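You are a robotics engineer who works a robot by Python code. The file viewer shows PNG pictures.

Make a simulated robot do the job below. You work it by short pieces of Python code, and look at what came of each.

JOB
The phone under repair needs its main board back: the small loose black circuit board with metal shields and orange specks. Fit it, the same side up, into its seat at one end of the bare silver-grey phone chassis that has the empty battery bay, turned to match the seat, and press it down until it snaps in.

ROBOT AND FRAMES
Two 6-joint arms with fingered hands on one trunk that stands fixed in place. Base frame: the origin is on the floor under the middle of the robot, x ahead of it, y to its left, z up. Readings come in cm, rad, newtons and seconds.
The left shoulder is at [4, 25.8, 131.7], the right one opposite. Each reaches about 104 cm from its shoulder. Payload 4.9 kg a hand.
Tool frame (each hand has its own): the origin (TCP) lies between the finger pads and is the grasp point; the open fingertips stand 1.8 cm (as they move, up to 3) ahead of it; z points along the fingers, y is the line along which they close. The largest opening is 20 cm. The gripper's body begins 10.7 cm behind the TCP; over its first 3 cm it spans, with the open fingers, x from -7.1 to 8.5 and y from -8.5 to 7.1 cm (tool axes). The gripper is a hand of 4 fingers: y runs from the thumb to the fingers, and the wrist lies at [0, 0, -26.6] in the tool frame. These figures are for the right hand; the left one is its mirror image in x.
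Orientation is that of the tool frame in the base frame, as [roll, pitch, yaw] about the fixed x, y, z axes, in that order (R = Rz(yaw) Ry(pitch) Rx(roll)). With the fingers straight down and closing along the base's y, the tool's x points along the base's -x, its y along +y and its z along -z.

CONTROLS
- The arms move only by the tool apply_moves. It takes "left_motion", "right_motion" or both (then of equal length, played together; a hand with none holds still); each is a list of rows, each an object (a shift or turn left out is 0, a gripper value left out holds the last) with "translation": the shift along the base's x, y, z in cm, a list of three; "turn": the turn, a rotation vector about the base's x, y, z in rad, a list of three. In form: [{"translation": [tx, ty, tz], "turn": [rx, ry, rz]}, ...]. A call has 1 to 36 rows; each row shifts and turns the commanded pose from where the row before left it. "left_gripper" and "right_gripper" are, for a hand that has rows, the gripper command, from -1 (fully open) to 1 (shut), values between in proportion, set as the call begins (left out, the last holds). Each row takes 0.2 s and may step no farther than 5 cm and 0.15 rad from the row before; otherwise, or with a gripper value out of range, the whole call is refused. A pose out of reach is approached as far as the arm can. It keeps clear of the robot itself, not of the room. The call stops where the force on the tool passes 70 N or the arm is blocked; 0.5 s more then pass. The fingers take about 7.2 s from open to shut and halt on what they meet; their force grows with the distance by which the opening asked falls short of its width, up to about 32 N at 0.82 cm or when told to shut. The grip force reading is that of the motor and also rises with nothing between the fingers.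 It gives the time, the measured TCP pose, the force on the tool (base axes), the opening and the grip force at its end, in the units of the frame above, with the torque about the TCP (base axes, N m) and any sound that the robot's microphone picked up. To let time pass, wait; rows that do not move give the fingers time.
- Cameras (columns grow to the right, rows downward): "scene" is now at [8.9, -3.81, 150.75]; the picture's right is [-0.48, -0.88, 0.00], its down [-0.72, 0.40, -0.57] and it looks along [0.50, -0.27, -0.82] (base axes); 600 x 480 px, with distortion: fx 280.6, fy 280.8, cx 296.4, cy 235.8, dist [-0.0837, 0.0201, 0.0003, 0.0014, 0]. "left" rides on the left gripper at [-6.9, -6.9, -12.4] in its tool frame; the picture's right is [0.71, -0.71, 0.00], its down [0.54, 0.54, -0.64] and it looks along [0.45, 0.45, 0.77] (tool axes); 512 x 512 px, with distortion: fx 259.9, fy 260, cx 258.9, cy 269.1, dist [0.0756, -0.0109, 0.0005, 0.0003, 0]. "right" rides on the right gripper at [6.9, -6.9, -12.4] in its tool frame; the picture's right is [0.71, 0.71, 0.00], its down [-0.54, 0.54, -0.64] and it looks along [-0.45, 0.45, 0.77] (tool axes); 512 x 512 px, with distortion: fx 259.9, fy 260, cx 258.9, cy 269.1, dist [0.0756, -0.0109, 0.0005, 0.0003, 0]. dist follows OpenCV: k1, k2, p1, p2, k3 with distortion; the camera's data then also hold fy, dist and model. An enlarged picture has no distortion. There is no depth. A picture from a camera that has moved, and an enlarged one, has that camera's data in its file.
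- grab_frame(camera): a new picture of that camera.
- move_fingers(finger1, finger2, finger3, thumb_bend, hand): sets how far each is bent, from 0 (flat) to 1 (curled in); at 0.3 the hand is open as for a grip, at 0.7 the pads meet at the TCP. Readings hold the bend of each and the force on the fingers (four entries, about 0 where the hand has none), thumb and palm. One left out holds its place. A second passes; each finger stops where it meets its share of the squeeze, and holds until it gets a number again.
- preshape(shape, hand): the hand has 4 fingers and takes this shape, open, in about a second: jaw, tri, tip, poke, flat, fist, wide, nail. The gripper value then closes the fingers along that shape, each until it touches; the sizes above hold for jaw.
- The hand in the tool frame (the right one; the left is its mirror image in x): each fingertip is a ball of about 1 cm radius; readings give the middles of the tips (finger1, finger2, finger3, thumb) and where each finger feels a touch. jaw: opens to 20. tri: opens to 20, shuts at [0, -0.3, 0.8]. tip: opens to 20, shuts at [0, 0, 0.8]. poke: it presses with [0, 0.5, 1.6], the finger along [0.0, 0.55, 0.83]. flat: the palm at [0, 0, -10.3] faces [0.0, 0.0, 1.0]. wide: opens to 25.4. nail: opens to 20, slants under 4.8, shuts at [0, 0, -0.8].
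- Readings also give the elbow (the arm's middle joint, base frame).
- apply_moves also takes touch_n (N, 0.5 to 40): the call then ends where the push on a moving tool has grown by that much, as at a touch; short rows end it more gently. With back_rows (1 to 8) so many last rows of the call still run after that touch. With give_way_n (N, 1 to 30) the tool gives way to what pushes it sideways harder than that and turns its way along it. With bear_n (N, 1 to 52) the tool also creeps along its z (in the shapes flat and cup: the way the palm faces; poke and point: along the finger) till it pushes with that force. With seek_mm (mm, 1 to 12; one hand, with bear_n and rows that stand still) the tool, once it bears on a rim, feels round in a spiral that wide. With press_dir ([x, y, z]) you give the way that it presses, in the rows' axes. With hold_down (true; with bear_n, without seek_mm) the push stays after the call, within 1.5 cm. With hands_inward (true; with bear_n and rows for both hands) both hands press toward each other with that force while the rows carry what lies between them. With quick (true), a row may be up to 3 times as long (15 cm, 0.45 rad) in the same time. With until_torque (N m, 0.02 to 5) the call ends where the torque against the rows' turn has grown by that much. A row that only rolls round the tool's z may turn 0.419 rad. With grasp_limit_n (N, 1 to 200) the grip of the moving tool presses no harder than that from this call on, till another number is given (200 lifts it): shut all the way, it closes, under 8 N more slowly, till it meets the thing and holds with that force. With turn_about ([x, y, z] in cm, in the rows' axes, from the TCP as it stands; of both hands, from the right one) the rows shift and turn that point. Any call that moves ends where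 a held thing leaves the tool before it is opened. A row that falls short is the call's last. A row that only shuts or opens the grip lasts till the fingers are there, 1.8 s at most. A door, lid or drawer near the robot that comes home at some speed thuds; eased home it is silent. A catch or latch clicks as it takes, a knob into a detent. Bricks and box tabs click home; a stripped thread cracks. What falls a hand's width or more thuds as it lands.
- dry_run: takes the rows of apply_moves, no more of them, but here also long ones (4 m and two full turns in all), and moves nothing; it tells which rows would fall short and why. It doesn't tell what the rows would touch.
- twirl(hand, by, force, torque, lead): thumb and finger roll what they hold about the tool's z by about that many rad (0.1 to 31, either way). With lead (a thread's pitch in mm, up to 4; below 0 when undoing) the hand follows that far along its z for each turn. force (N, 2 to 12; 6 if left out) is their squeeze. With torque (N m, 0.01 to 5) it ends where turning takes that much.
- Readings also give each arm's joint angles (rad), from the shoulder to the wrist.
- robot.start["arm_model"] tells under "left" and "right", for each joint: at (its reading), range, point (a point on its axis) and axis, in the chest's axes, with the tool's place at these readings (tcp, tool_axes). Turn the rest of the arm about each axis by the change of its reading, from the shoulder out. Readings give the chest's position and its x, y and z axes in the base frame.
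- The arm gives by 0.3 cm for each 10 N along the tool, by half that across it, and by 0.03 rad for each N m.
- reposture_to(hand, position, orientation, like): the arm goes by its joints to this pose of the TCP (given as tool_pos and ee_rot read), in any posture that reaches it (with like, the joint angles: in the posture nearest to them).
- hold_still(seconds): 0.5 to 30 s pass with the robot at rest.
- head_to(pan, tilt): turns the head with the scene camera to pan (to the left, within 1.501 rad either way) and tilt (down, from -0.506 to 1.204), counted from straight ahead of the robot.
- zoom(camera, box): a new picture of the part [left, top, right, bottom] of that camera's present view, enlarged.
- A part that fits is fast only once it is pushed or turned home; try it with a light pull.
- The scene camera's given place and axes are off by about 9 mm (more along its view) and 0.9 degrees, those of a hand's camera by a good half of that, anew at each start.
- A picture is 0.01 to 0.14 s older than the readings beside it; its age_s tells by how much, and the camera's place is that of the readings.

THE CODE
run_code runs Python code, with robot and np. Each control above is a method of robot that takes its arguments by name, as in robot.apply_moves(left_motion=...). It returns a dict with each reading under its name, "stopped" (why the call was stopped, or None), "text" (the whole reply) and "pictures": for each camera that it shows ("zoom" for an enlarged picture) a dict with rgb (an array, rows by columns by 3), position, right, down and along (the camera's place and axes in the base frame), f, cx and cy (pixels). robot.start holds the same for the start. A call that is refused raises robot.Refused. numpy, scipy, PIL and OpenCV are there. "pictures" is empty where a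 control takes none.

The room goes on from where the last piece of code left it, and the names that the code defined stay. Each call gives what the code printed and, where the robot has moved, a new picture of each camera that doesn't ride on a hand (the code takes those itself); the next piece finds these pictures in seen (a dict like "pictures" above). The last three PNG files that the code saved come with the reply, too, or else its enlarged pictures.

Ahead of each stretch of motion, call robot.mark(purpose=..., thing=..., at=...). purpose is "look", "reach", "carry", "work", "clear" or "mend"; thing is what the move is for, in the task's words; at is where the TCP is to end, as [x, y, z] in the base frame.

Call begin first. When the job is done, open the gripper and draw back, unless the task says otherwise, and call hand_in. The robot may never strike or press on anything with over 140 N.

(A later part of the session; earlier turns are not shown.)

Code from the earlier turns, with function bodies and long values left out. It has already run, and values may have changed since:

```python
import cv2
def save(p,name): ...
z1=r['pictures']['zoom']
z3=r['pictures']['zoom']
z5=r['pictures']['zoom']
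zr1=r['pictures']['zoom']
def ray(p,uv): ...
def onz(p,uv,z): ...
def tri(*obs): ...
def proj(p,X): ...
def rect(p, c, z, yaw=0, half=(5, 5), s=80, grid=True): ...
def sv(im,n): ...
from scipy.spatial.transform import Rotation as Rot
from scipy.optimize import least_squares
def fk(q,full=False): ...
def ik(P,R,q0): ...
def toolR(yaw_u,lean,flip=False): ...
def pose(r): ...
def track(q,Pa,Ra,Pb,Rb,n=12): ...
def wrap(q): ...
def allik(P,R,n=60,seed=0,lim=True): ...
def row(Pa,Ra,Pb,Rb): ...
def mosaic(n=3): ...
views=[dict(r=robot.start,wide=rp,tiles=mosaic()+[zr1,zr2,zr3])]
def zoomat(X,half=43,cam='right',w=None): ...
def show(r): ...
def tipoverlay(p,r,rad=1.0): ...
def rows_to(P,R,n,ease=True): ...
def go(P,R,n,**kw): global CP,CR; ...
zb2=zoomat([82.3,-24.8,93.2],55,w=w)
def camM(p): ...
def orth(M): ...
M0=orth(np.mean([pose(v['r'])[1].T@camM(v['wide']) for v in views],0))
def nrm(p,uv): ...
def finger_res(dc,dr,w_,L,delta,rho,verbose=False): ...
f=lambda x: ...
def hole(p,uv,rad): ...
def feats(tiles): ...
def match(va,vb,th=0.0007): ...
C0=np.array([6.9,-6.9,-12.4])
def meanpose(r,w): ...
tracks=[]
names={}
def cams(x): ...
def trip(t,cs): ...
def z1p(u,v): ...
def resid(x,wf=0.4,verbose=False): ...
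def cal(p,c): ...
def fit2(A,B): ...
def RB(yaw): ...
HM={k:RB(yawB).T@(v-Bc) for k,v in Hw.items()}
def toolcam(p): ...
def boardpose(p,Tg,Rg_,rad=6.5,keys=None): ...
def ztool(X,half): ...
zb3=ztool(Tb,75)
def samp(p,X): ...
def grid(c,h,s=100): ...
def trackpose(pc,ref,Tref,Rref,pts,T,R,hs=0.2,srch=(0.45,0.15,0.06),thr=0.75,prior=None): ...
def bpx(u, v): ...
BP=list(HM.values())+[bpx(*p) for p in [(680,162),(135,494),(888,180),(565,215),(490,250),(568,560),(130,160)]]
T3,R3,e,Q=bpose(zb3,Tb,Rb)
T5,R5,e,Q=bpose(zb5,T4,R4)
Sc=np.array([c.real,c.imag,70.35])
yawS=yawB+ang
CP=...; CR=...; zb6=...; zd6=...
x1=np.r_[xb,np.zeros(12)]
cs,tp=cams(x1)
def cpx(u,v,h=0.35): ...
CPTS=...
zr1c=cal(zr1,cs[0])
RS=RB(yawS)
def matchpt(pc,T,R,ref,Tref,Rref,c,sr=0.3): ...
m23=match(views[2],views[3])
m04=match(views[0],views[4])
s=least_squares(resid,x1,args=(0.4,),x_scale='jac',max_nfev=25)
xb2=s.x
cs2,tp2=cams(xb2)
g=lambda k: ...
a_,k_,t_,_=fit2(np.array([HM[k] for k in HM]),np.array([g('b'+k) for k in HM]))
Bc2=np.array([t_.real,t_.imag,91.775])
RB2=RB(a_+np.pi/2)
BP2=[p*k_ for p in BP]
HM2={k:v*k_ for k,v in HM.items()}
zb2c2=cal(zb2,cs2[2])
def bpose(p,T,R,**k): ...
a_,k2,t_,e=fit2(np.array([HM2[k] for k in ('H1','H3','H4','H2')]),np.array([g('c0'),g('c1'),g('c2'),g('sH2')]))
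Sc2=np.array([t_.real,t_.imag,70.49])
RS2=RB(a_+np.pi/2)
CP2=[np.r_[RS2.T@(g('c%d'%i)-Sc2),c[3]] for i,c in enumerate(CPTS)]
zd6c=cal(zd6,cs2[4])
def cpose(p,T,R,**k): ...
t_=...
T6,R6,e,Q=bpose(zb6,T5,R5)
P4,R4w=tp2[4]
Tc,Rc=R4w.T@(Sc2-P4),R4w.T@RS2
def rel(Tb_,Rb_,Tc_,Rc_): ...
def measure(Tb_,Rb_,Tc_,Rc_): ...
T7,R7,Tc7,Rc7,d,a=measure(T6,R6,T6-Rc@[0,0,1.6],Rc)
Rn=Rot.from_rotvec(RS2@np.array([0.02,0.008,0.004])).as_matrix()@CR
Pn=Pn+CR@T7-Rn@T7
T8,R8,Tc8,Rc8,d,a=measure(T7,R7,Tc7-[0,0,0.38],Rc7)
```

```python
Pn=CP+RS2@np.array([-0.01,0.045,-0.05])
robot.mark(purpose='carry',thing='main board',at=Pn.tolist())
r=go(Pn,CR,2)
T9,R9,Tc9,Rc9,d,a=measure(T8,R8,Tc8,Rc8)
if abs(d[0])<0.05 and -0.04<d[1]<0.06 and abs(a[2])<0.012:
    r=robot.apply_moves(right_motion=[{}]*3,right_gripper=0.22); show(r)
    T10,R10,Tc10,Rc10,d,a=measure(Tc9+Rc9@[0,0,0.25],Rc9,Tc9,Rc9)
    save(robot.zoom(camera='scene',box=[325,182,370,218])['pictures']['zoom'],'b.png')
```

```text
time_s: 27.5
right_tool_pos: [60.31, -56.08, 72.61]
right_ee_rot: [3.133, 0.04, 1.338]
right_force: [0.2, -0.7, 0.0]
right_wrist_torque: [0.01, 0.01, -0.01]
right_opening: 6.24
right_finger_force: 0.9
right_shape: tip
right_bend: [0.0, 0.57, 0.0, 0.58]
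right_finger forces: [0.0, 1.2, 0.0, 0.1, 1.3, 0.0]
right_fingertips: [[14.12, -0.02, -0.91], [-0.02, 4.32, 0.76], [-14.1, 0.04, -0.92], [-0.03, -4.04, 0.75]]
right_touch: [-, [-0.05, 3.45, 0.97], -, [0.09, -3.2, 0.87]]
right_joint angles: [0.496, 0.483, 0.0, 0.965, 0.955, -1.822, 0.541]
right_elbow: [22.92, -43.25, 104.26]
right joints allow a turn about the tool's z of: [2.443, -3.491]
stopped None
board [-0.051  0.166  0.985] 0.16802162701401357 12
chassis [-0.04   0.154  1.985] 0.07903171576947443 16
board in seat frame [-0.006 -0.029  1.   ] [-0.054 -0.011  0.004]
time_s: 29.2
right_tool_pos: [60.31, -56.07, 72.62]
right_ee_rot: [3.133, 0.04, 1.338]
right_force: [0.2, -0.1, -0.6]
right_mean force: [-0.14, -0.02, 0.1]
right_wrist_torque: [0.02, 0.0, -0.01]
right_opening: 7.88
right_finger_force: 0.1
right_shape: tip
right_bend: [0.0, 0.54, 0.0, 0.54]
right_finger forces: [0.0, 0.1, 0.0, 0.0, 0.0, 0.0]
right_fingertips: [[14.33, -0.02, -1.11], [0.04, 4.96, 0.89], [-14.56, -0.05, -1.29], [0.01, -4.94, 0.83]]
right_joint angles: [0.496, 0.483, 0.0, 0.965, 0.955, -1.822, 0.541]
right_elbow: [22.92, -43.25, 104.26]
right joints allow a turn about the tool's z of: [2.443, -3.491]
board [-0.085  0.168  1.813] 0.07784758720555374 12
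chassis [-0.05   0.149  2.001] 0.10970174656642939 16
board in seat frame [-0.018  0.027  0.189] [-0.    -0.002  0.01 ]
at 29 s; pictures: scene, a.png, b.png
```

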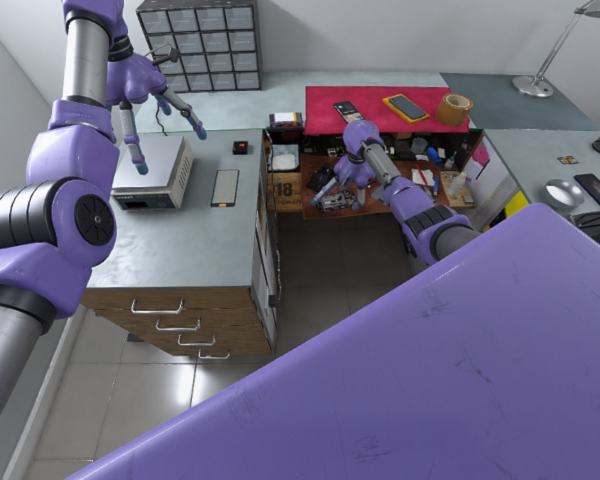

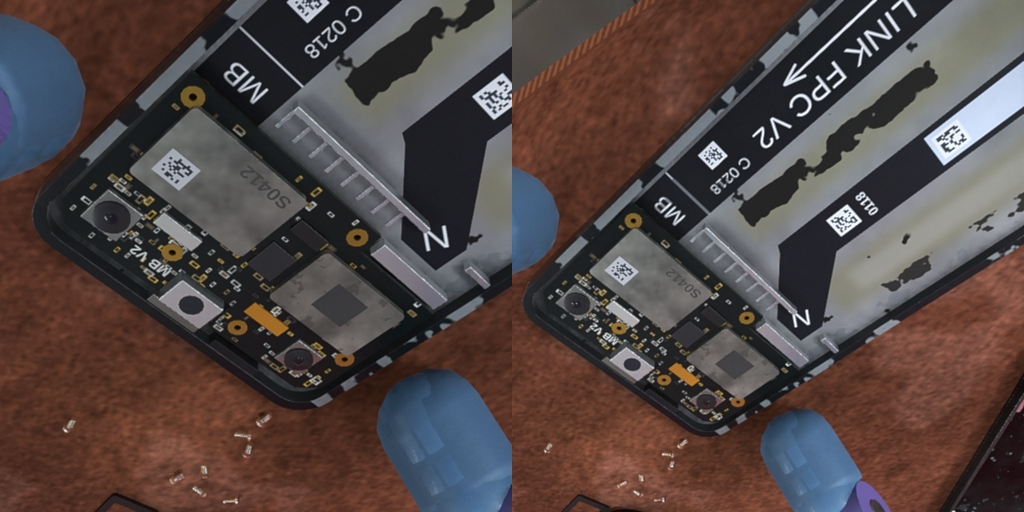

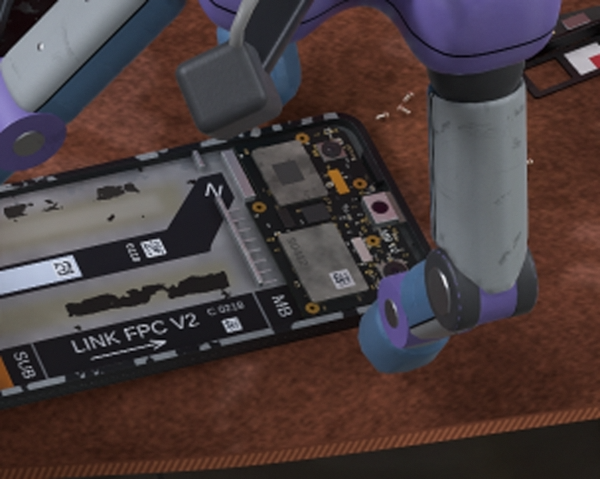

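```python
P,R=pose(r)
tcp_s=Rc10.T@(-Tc10); print('tcp in seat frame',tcp_s)
Rn=Rot.from_rotvec(RS2@np.array([-0.035,-0.006,0])).as_matrix()@CR
Pn=CP+RS2@(np.array([0,-0.2,3.2])-tcp_s)
robot.mark(purpose='reach',thing='main board',at=Pn.tolist())
rows=rows_to(Pn,Rn,4)
dz=Pn[2]-CP[2]
for x,k in zip(rows,(0.8,0.2,0,0)): x['translation'][2]=float(dz*k)
r=robot.apply_moves(right_motion=rows+[{}]*5,right_gripper=0.86,grasp_limit_n=200); CP=Pn;CR=Rn; show(r)
P,R=pose(r)
Tc=np.array([-0.2,0,3.2]);Rc=toolR(0,0).T@RB(0)
T11,R11,Tc11,Rc11,d,a=measure(Tc+Rc@[0,0,0.19],Rc,Tc,Rc)
save(robot.zoom(camera='scene',box=[315,175,380,227])['pictures']['zoom'],'b.png')
```

```text
tcp in seat frame [ 0.163 -0.131  1.996]
time_s: 31.5
right_tool_pos: [60.68, -55.93, 73.71]
right_ee_rot: [3.137, 0.008, 1.337]
right_force: [-1.6, 0.3, -0.7]
right_mean force: [0.11, 0.02, -0.09]
right_wrist_torque: [-0.04, 0.01, 0.02]
right_opening: 1.38
right_finger_force: 0.0
right_shape: tip
right_bend: [0.0, 0.7, 0.0, 0.67]
right_finger forces: [0.1, 0.1, 0.0, 0.0, 0.0, 0.0]
right_fingertips: [[14.44, -0.03, -1.2], [0.03, 1.16, 0.6], [-14.29, 0.0, -1.09], [0.04, -1.51, 0.66]]
right_joint angles: [0.503, 0.499, 0.0, 0.974, 1.014, -1.857, 0.55]
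right_elbow: [22.36, -43.93, 104.69]
right joints allow a turn about the tool's z of: [2.443, -3.491]
board [-0.183 -0.008  3.009] 0.09887205384143272 5
chassis [-0.156 -0.028  3.192] 0.06201900523518589 16
board in seat frame [-0.02   0.025  0.184] [ 0.001 -0.002  0.01 ]
at 31 s; pictures: scene, a.png, b.png
```

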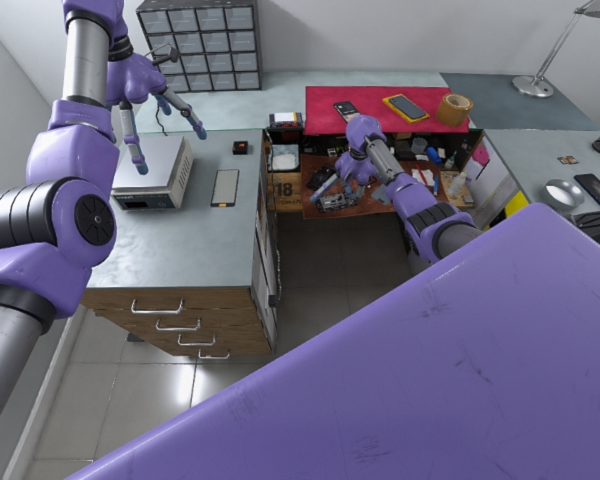

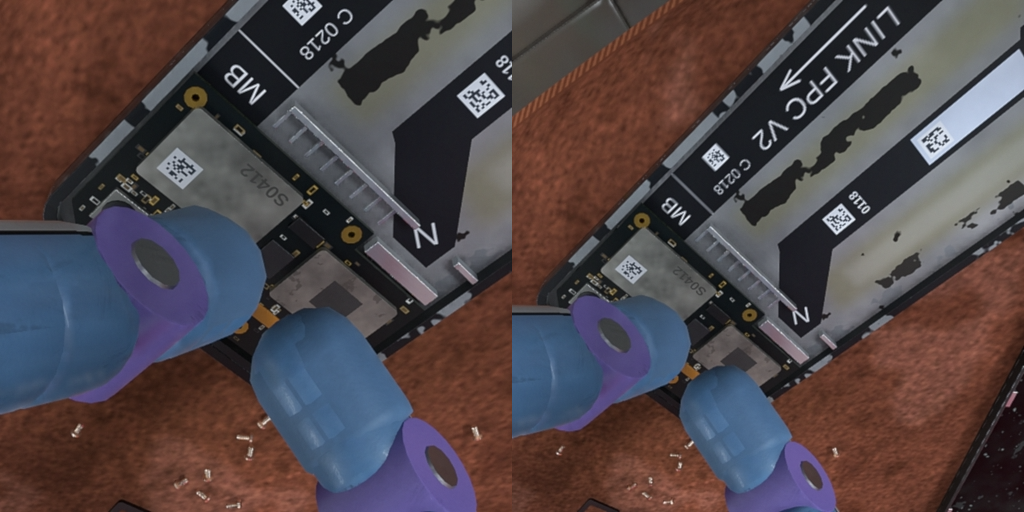

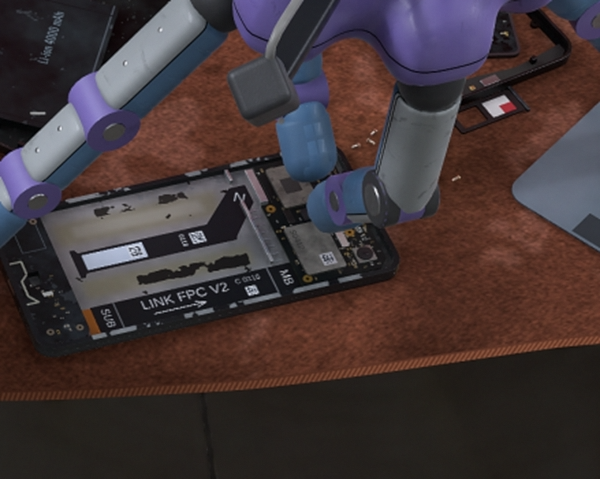

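```python
robot.mark(purpose='work',thing='main board',at=(CP+[0,0,-1.4]).tolist())
r=go(CP+np.array([0,0,-1.0]),CR,3)
r=robot.apply_moves(right_motion=[{}]*10,bear_n=12); show(r); print(r['stopped'])
Tc=Tc11-[0,0,1.4]
T12,R12,Tc12,Rc12,d,a=measure(Tc+Rc11@[0,0,0.15],Rc11,Tc,Rc11)
save(robot.zoom(camera='scene',box=[305,170,385,234])['pictures']['zoom'],'b.png')
```

```text
time_s: 32.6
right_tool_pos: [60.62, -56.05, 72.87]
right_ee_rot: [3.135, 0.008, 1.338]
right_force: [-0.5, 0.4, 2.3]
right_wrist_torque: [0.03, 0.01, -0.03]
right_opening: 1.37
right_finger_force: 0.0
right_shape: tip
right_bend: [0.0, 0.67, 0.0, 0.67]
right_finger forces: [0.0, 0.8, 0.0, 0.0, 1.7, 0.0]
right_fingertips: [[14.26, 0.0, -1.08], [0.0, 1.66, 0.8], [-14.65, 0.09, -1.33], [-0.02, -1.71, 0.74]]
right_touch: [-, [0.48, 1.52, 1.95], -, [0.41, -1.85, 1.85]]
right_joint angles: [0.504, 0.494, 0.0, 0.951, 0.995, -1.829, 0.531]
right_elbow: [22.68, -43.58, 104.47]
right joints allow a turn about the tool's z of: [2.443, -3.491]
stopped None
time_s: 34.8
right_tool_pos: [60.69, -55.97, 72.71]
right_ee_rot: [3.135, 0.008, 1.338]
right_force: [-1.1, -1.7, 12.1]
right_mean force: [-1.7, -0.07, 10.44]
right_wrist_torque: [0.08, 0.14, 0.0]
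right_opening: 1.3
right_finger_force: 0.1
right_shape: tip
right_bend: [0.0, 0.68, 0.0, 0.67]
right_finger forces: [0.1, 3.8, 0.0, 0.0, 9.5, 0.0]
right_fingertips: [[14.26, 0.0, -1.08], [0.0, 1.66, 0.8], [-14.65, 0.09, -1.33], [0.06, -1.59, 0.8]]
right_touch: [-, [0.48, 1.38, 1.93], -, [0.4, -1.76, 1.92]]
right_joint angles: [0.515, 0.49, 0.0, 0.934, 0.984, -1.817, 0.518]
right_elbow: [23.02, -43.17, 104.45]
right joints allow a turn about the tool's z of: [2.443, -3.491]
heard: snap
None
board [-0.172 -0.051  2.126] 0.12342218854507792 5
chassis [-0.139 -0.084  2.186] 0.06818823374976546 15
board in seat frame [-0.034  0.032  0.06 ] [ 0.001 -0.     0.009]
at 35 s; pictures: scene, a.png, b.png
```

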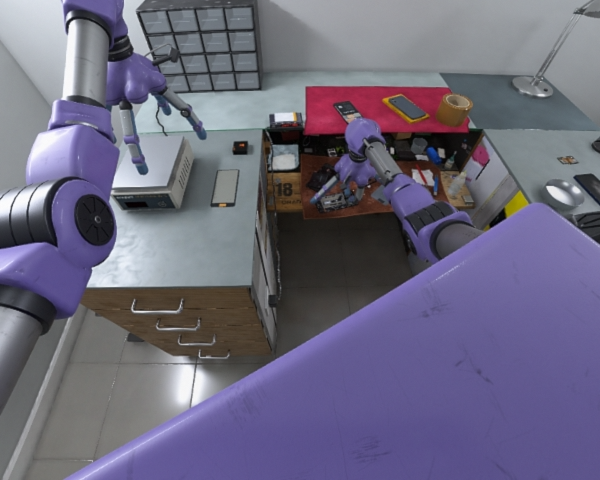

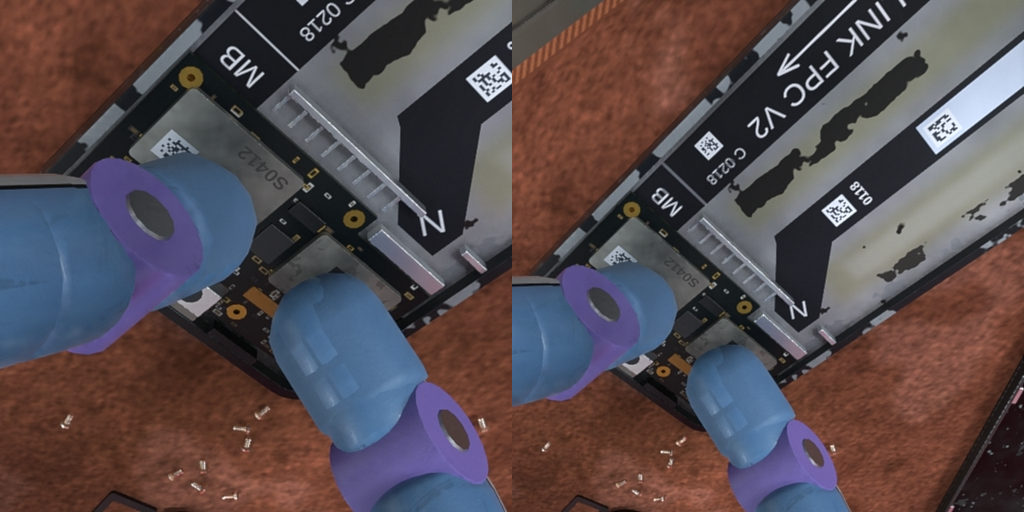

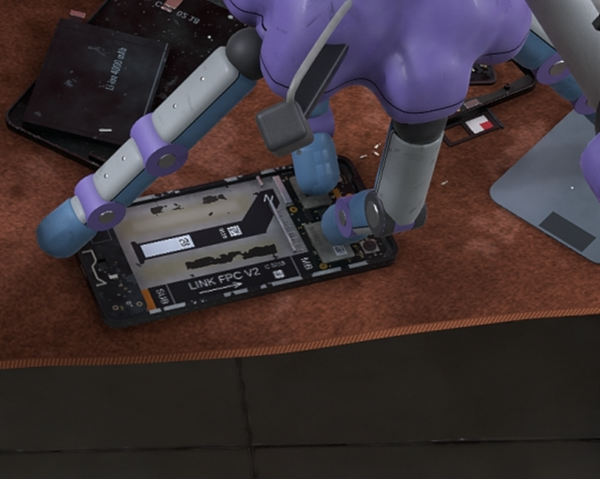

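```python
P,R=pose(r); CP=P.copy()
Pe=CP+np.array([-2,1,13.])
robot.mark(purpose='clear',thing='main board',at=Pe.tolist())
r=go(CP+np.array([0,0,1.5]),CR,2)
r=go(Pe,CR,18,right_gripper=-1)
P,R=pose(r); Tc=R.T@(Sc2-P);Rc=R.T@RS2
zb=ztool(Tc,45); zc=ztool(Tc+Rc@[0,-3.2,0],75)
Tc13,Rc13,e,Q=cpose(zc,Tc,Rc); print(e,(Q>.75).sum(),'chassis now',P+R@Tc13,'before',Sc2)
T13,R13,e,Q=bpose(zb,Tc13+Rc13@[0,0,0.08],Rc13); print(e,(Q>.75).sum(),rel(T13,R13,Tc13,Rc13))
sv(np.hstack([zb['rgb'],zc['rgb']]),'a.png')
ze=robot.zoom(camera='scene',box=[270,80,490,240])['pictures']['zoom']; sv(np.hstack([z1['rgb'],ze['rgb']]),'b.png')
ze=robot.zoom(camera='scene',box=[225,135,255,159])['pictures']['zoom']; sv(np.hstack([z3['rgb'],ze['rgb']]),'c.png')
```

```text
time_s: 35.7
right_tool_pos: [60.56, -56.01, 73.63]
right_ee_rot: [3.138, 0.011, 1.336]
right_force: [1.1, 0.0, 0.2]
right_wrist_torque: [0.01, 0.01, -0.01]
right_opening: 1.44
right_finger_force: 0.1
right_shape: tip
right_bend: [0.0, 0.67, 0.0, 0.67]
right_finger forces: [0.0, 0.0, 0.1, 0.1, 0.1, 0.0]
right_fingertips: [[14.26, 0.0, -1.08], [-0.04, 1.81, 0.86], [-14.65, 0.09, -1.33], [-0.03, -1.87, 0.9]]
right_joint angles: [0.499, 0.499, 0.0, 0.977, 1.012, -1.855, 0.552]
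right_elbow: [22.7, -43.88, 104.61]
right joints allow a turn about the tool's z of: [2.443, -3.491]
stopped None
time_s: 39.6
right_tool_pos: [58.47, -55.02, 85.16]
right_ee_rot: [3.134, 0.009, 1.338]
right_force: [0.1, 0.3, 0.4]
right_wrist_torque: [-0.02, -0.03, 0.03]
right_opening: 19.86
right_finger_force: 0.1
right_shape: tip
right_bend: [0.0, 0.3, 0.0, 0.31]
right_finger forces: [0.0, 0.0, 0.0, 0.1, 0.1, 0.0]
right_fingertips: [[14.41, 0.04, -1.1], [-0.03, 10.96, 0.77], [-14.65, 0.09, -1.33], [-0.04, -10.95, 0.89]]
right_joint angles: [0.431, 0.616, 0.0, 1.33, 1.368, -2.251, 0.897]
right_elbow: [19.52, -47.29, 105.5]
right joints allow a turn about the tool's z of: [2.094, -3.84]
stopped None
0.03386090658199237 17 chassis now [ 60.511 -56.167  70.55 ] before [ 60.467 -55.971  70.49 ]
0.22229214828934118 12 (array([-0.036,  0.024,  0.038]), array([ 0.001, -0.002,  0.009]))
at 40 s; pictures: scene, a.png, b.png, c.png
```

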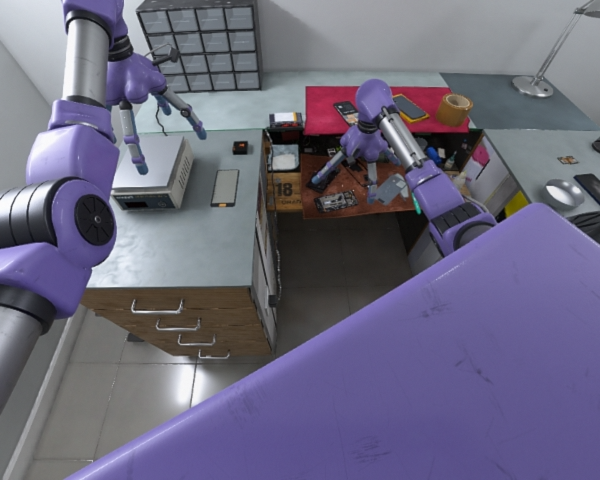

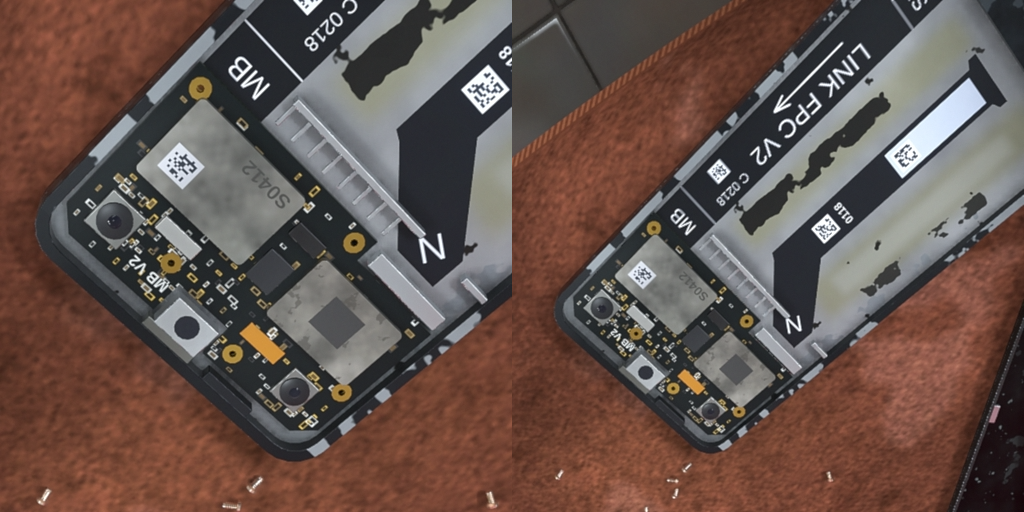

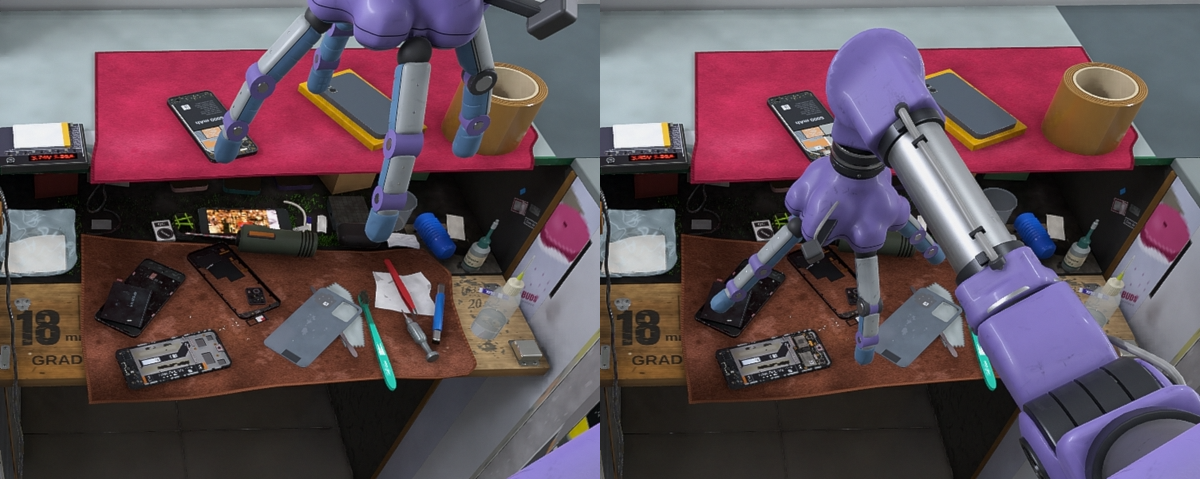

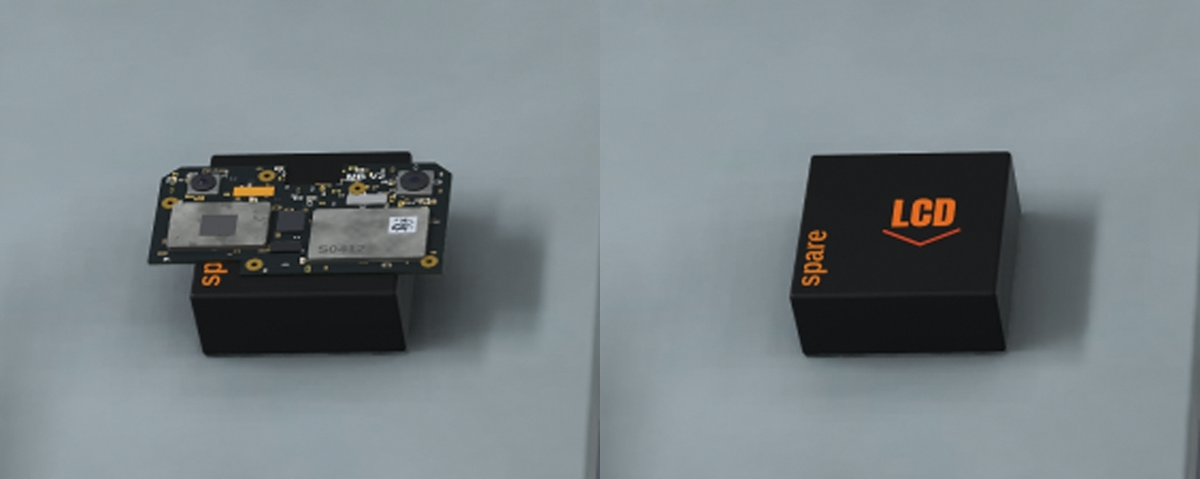

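Request:
hand_in()

```text
Handed in.
```

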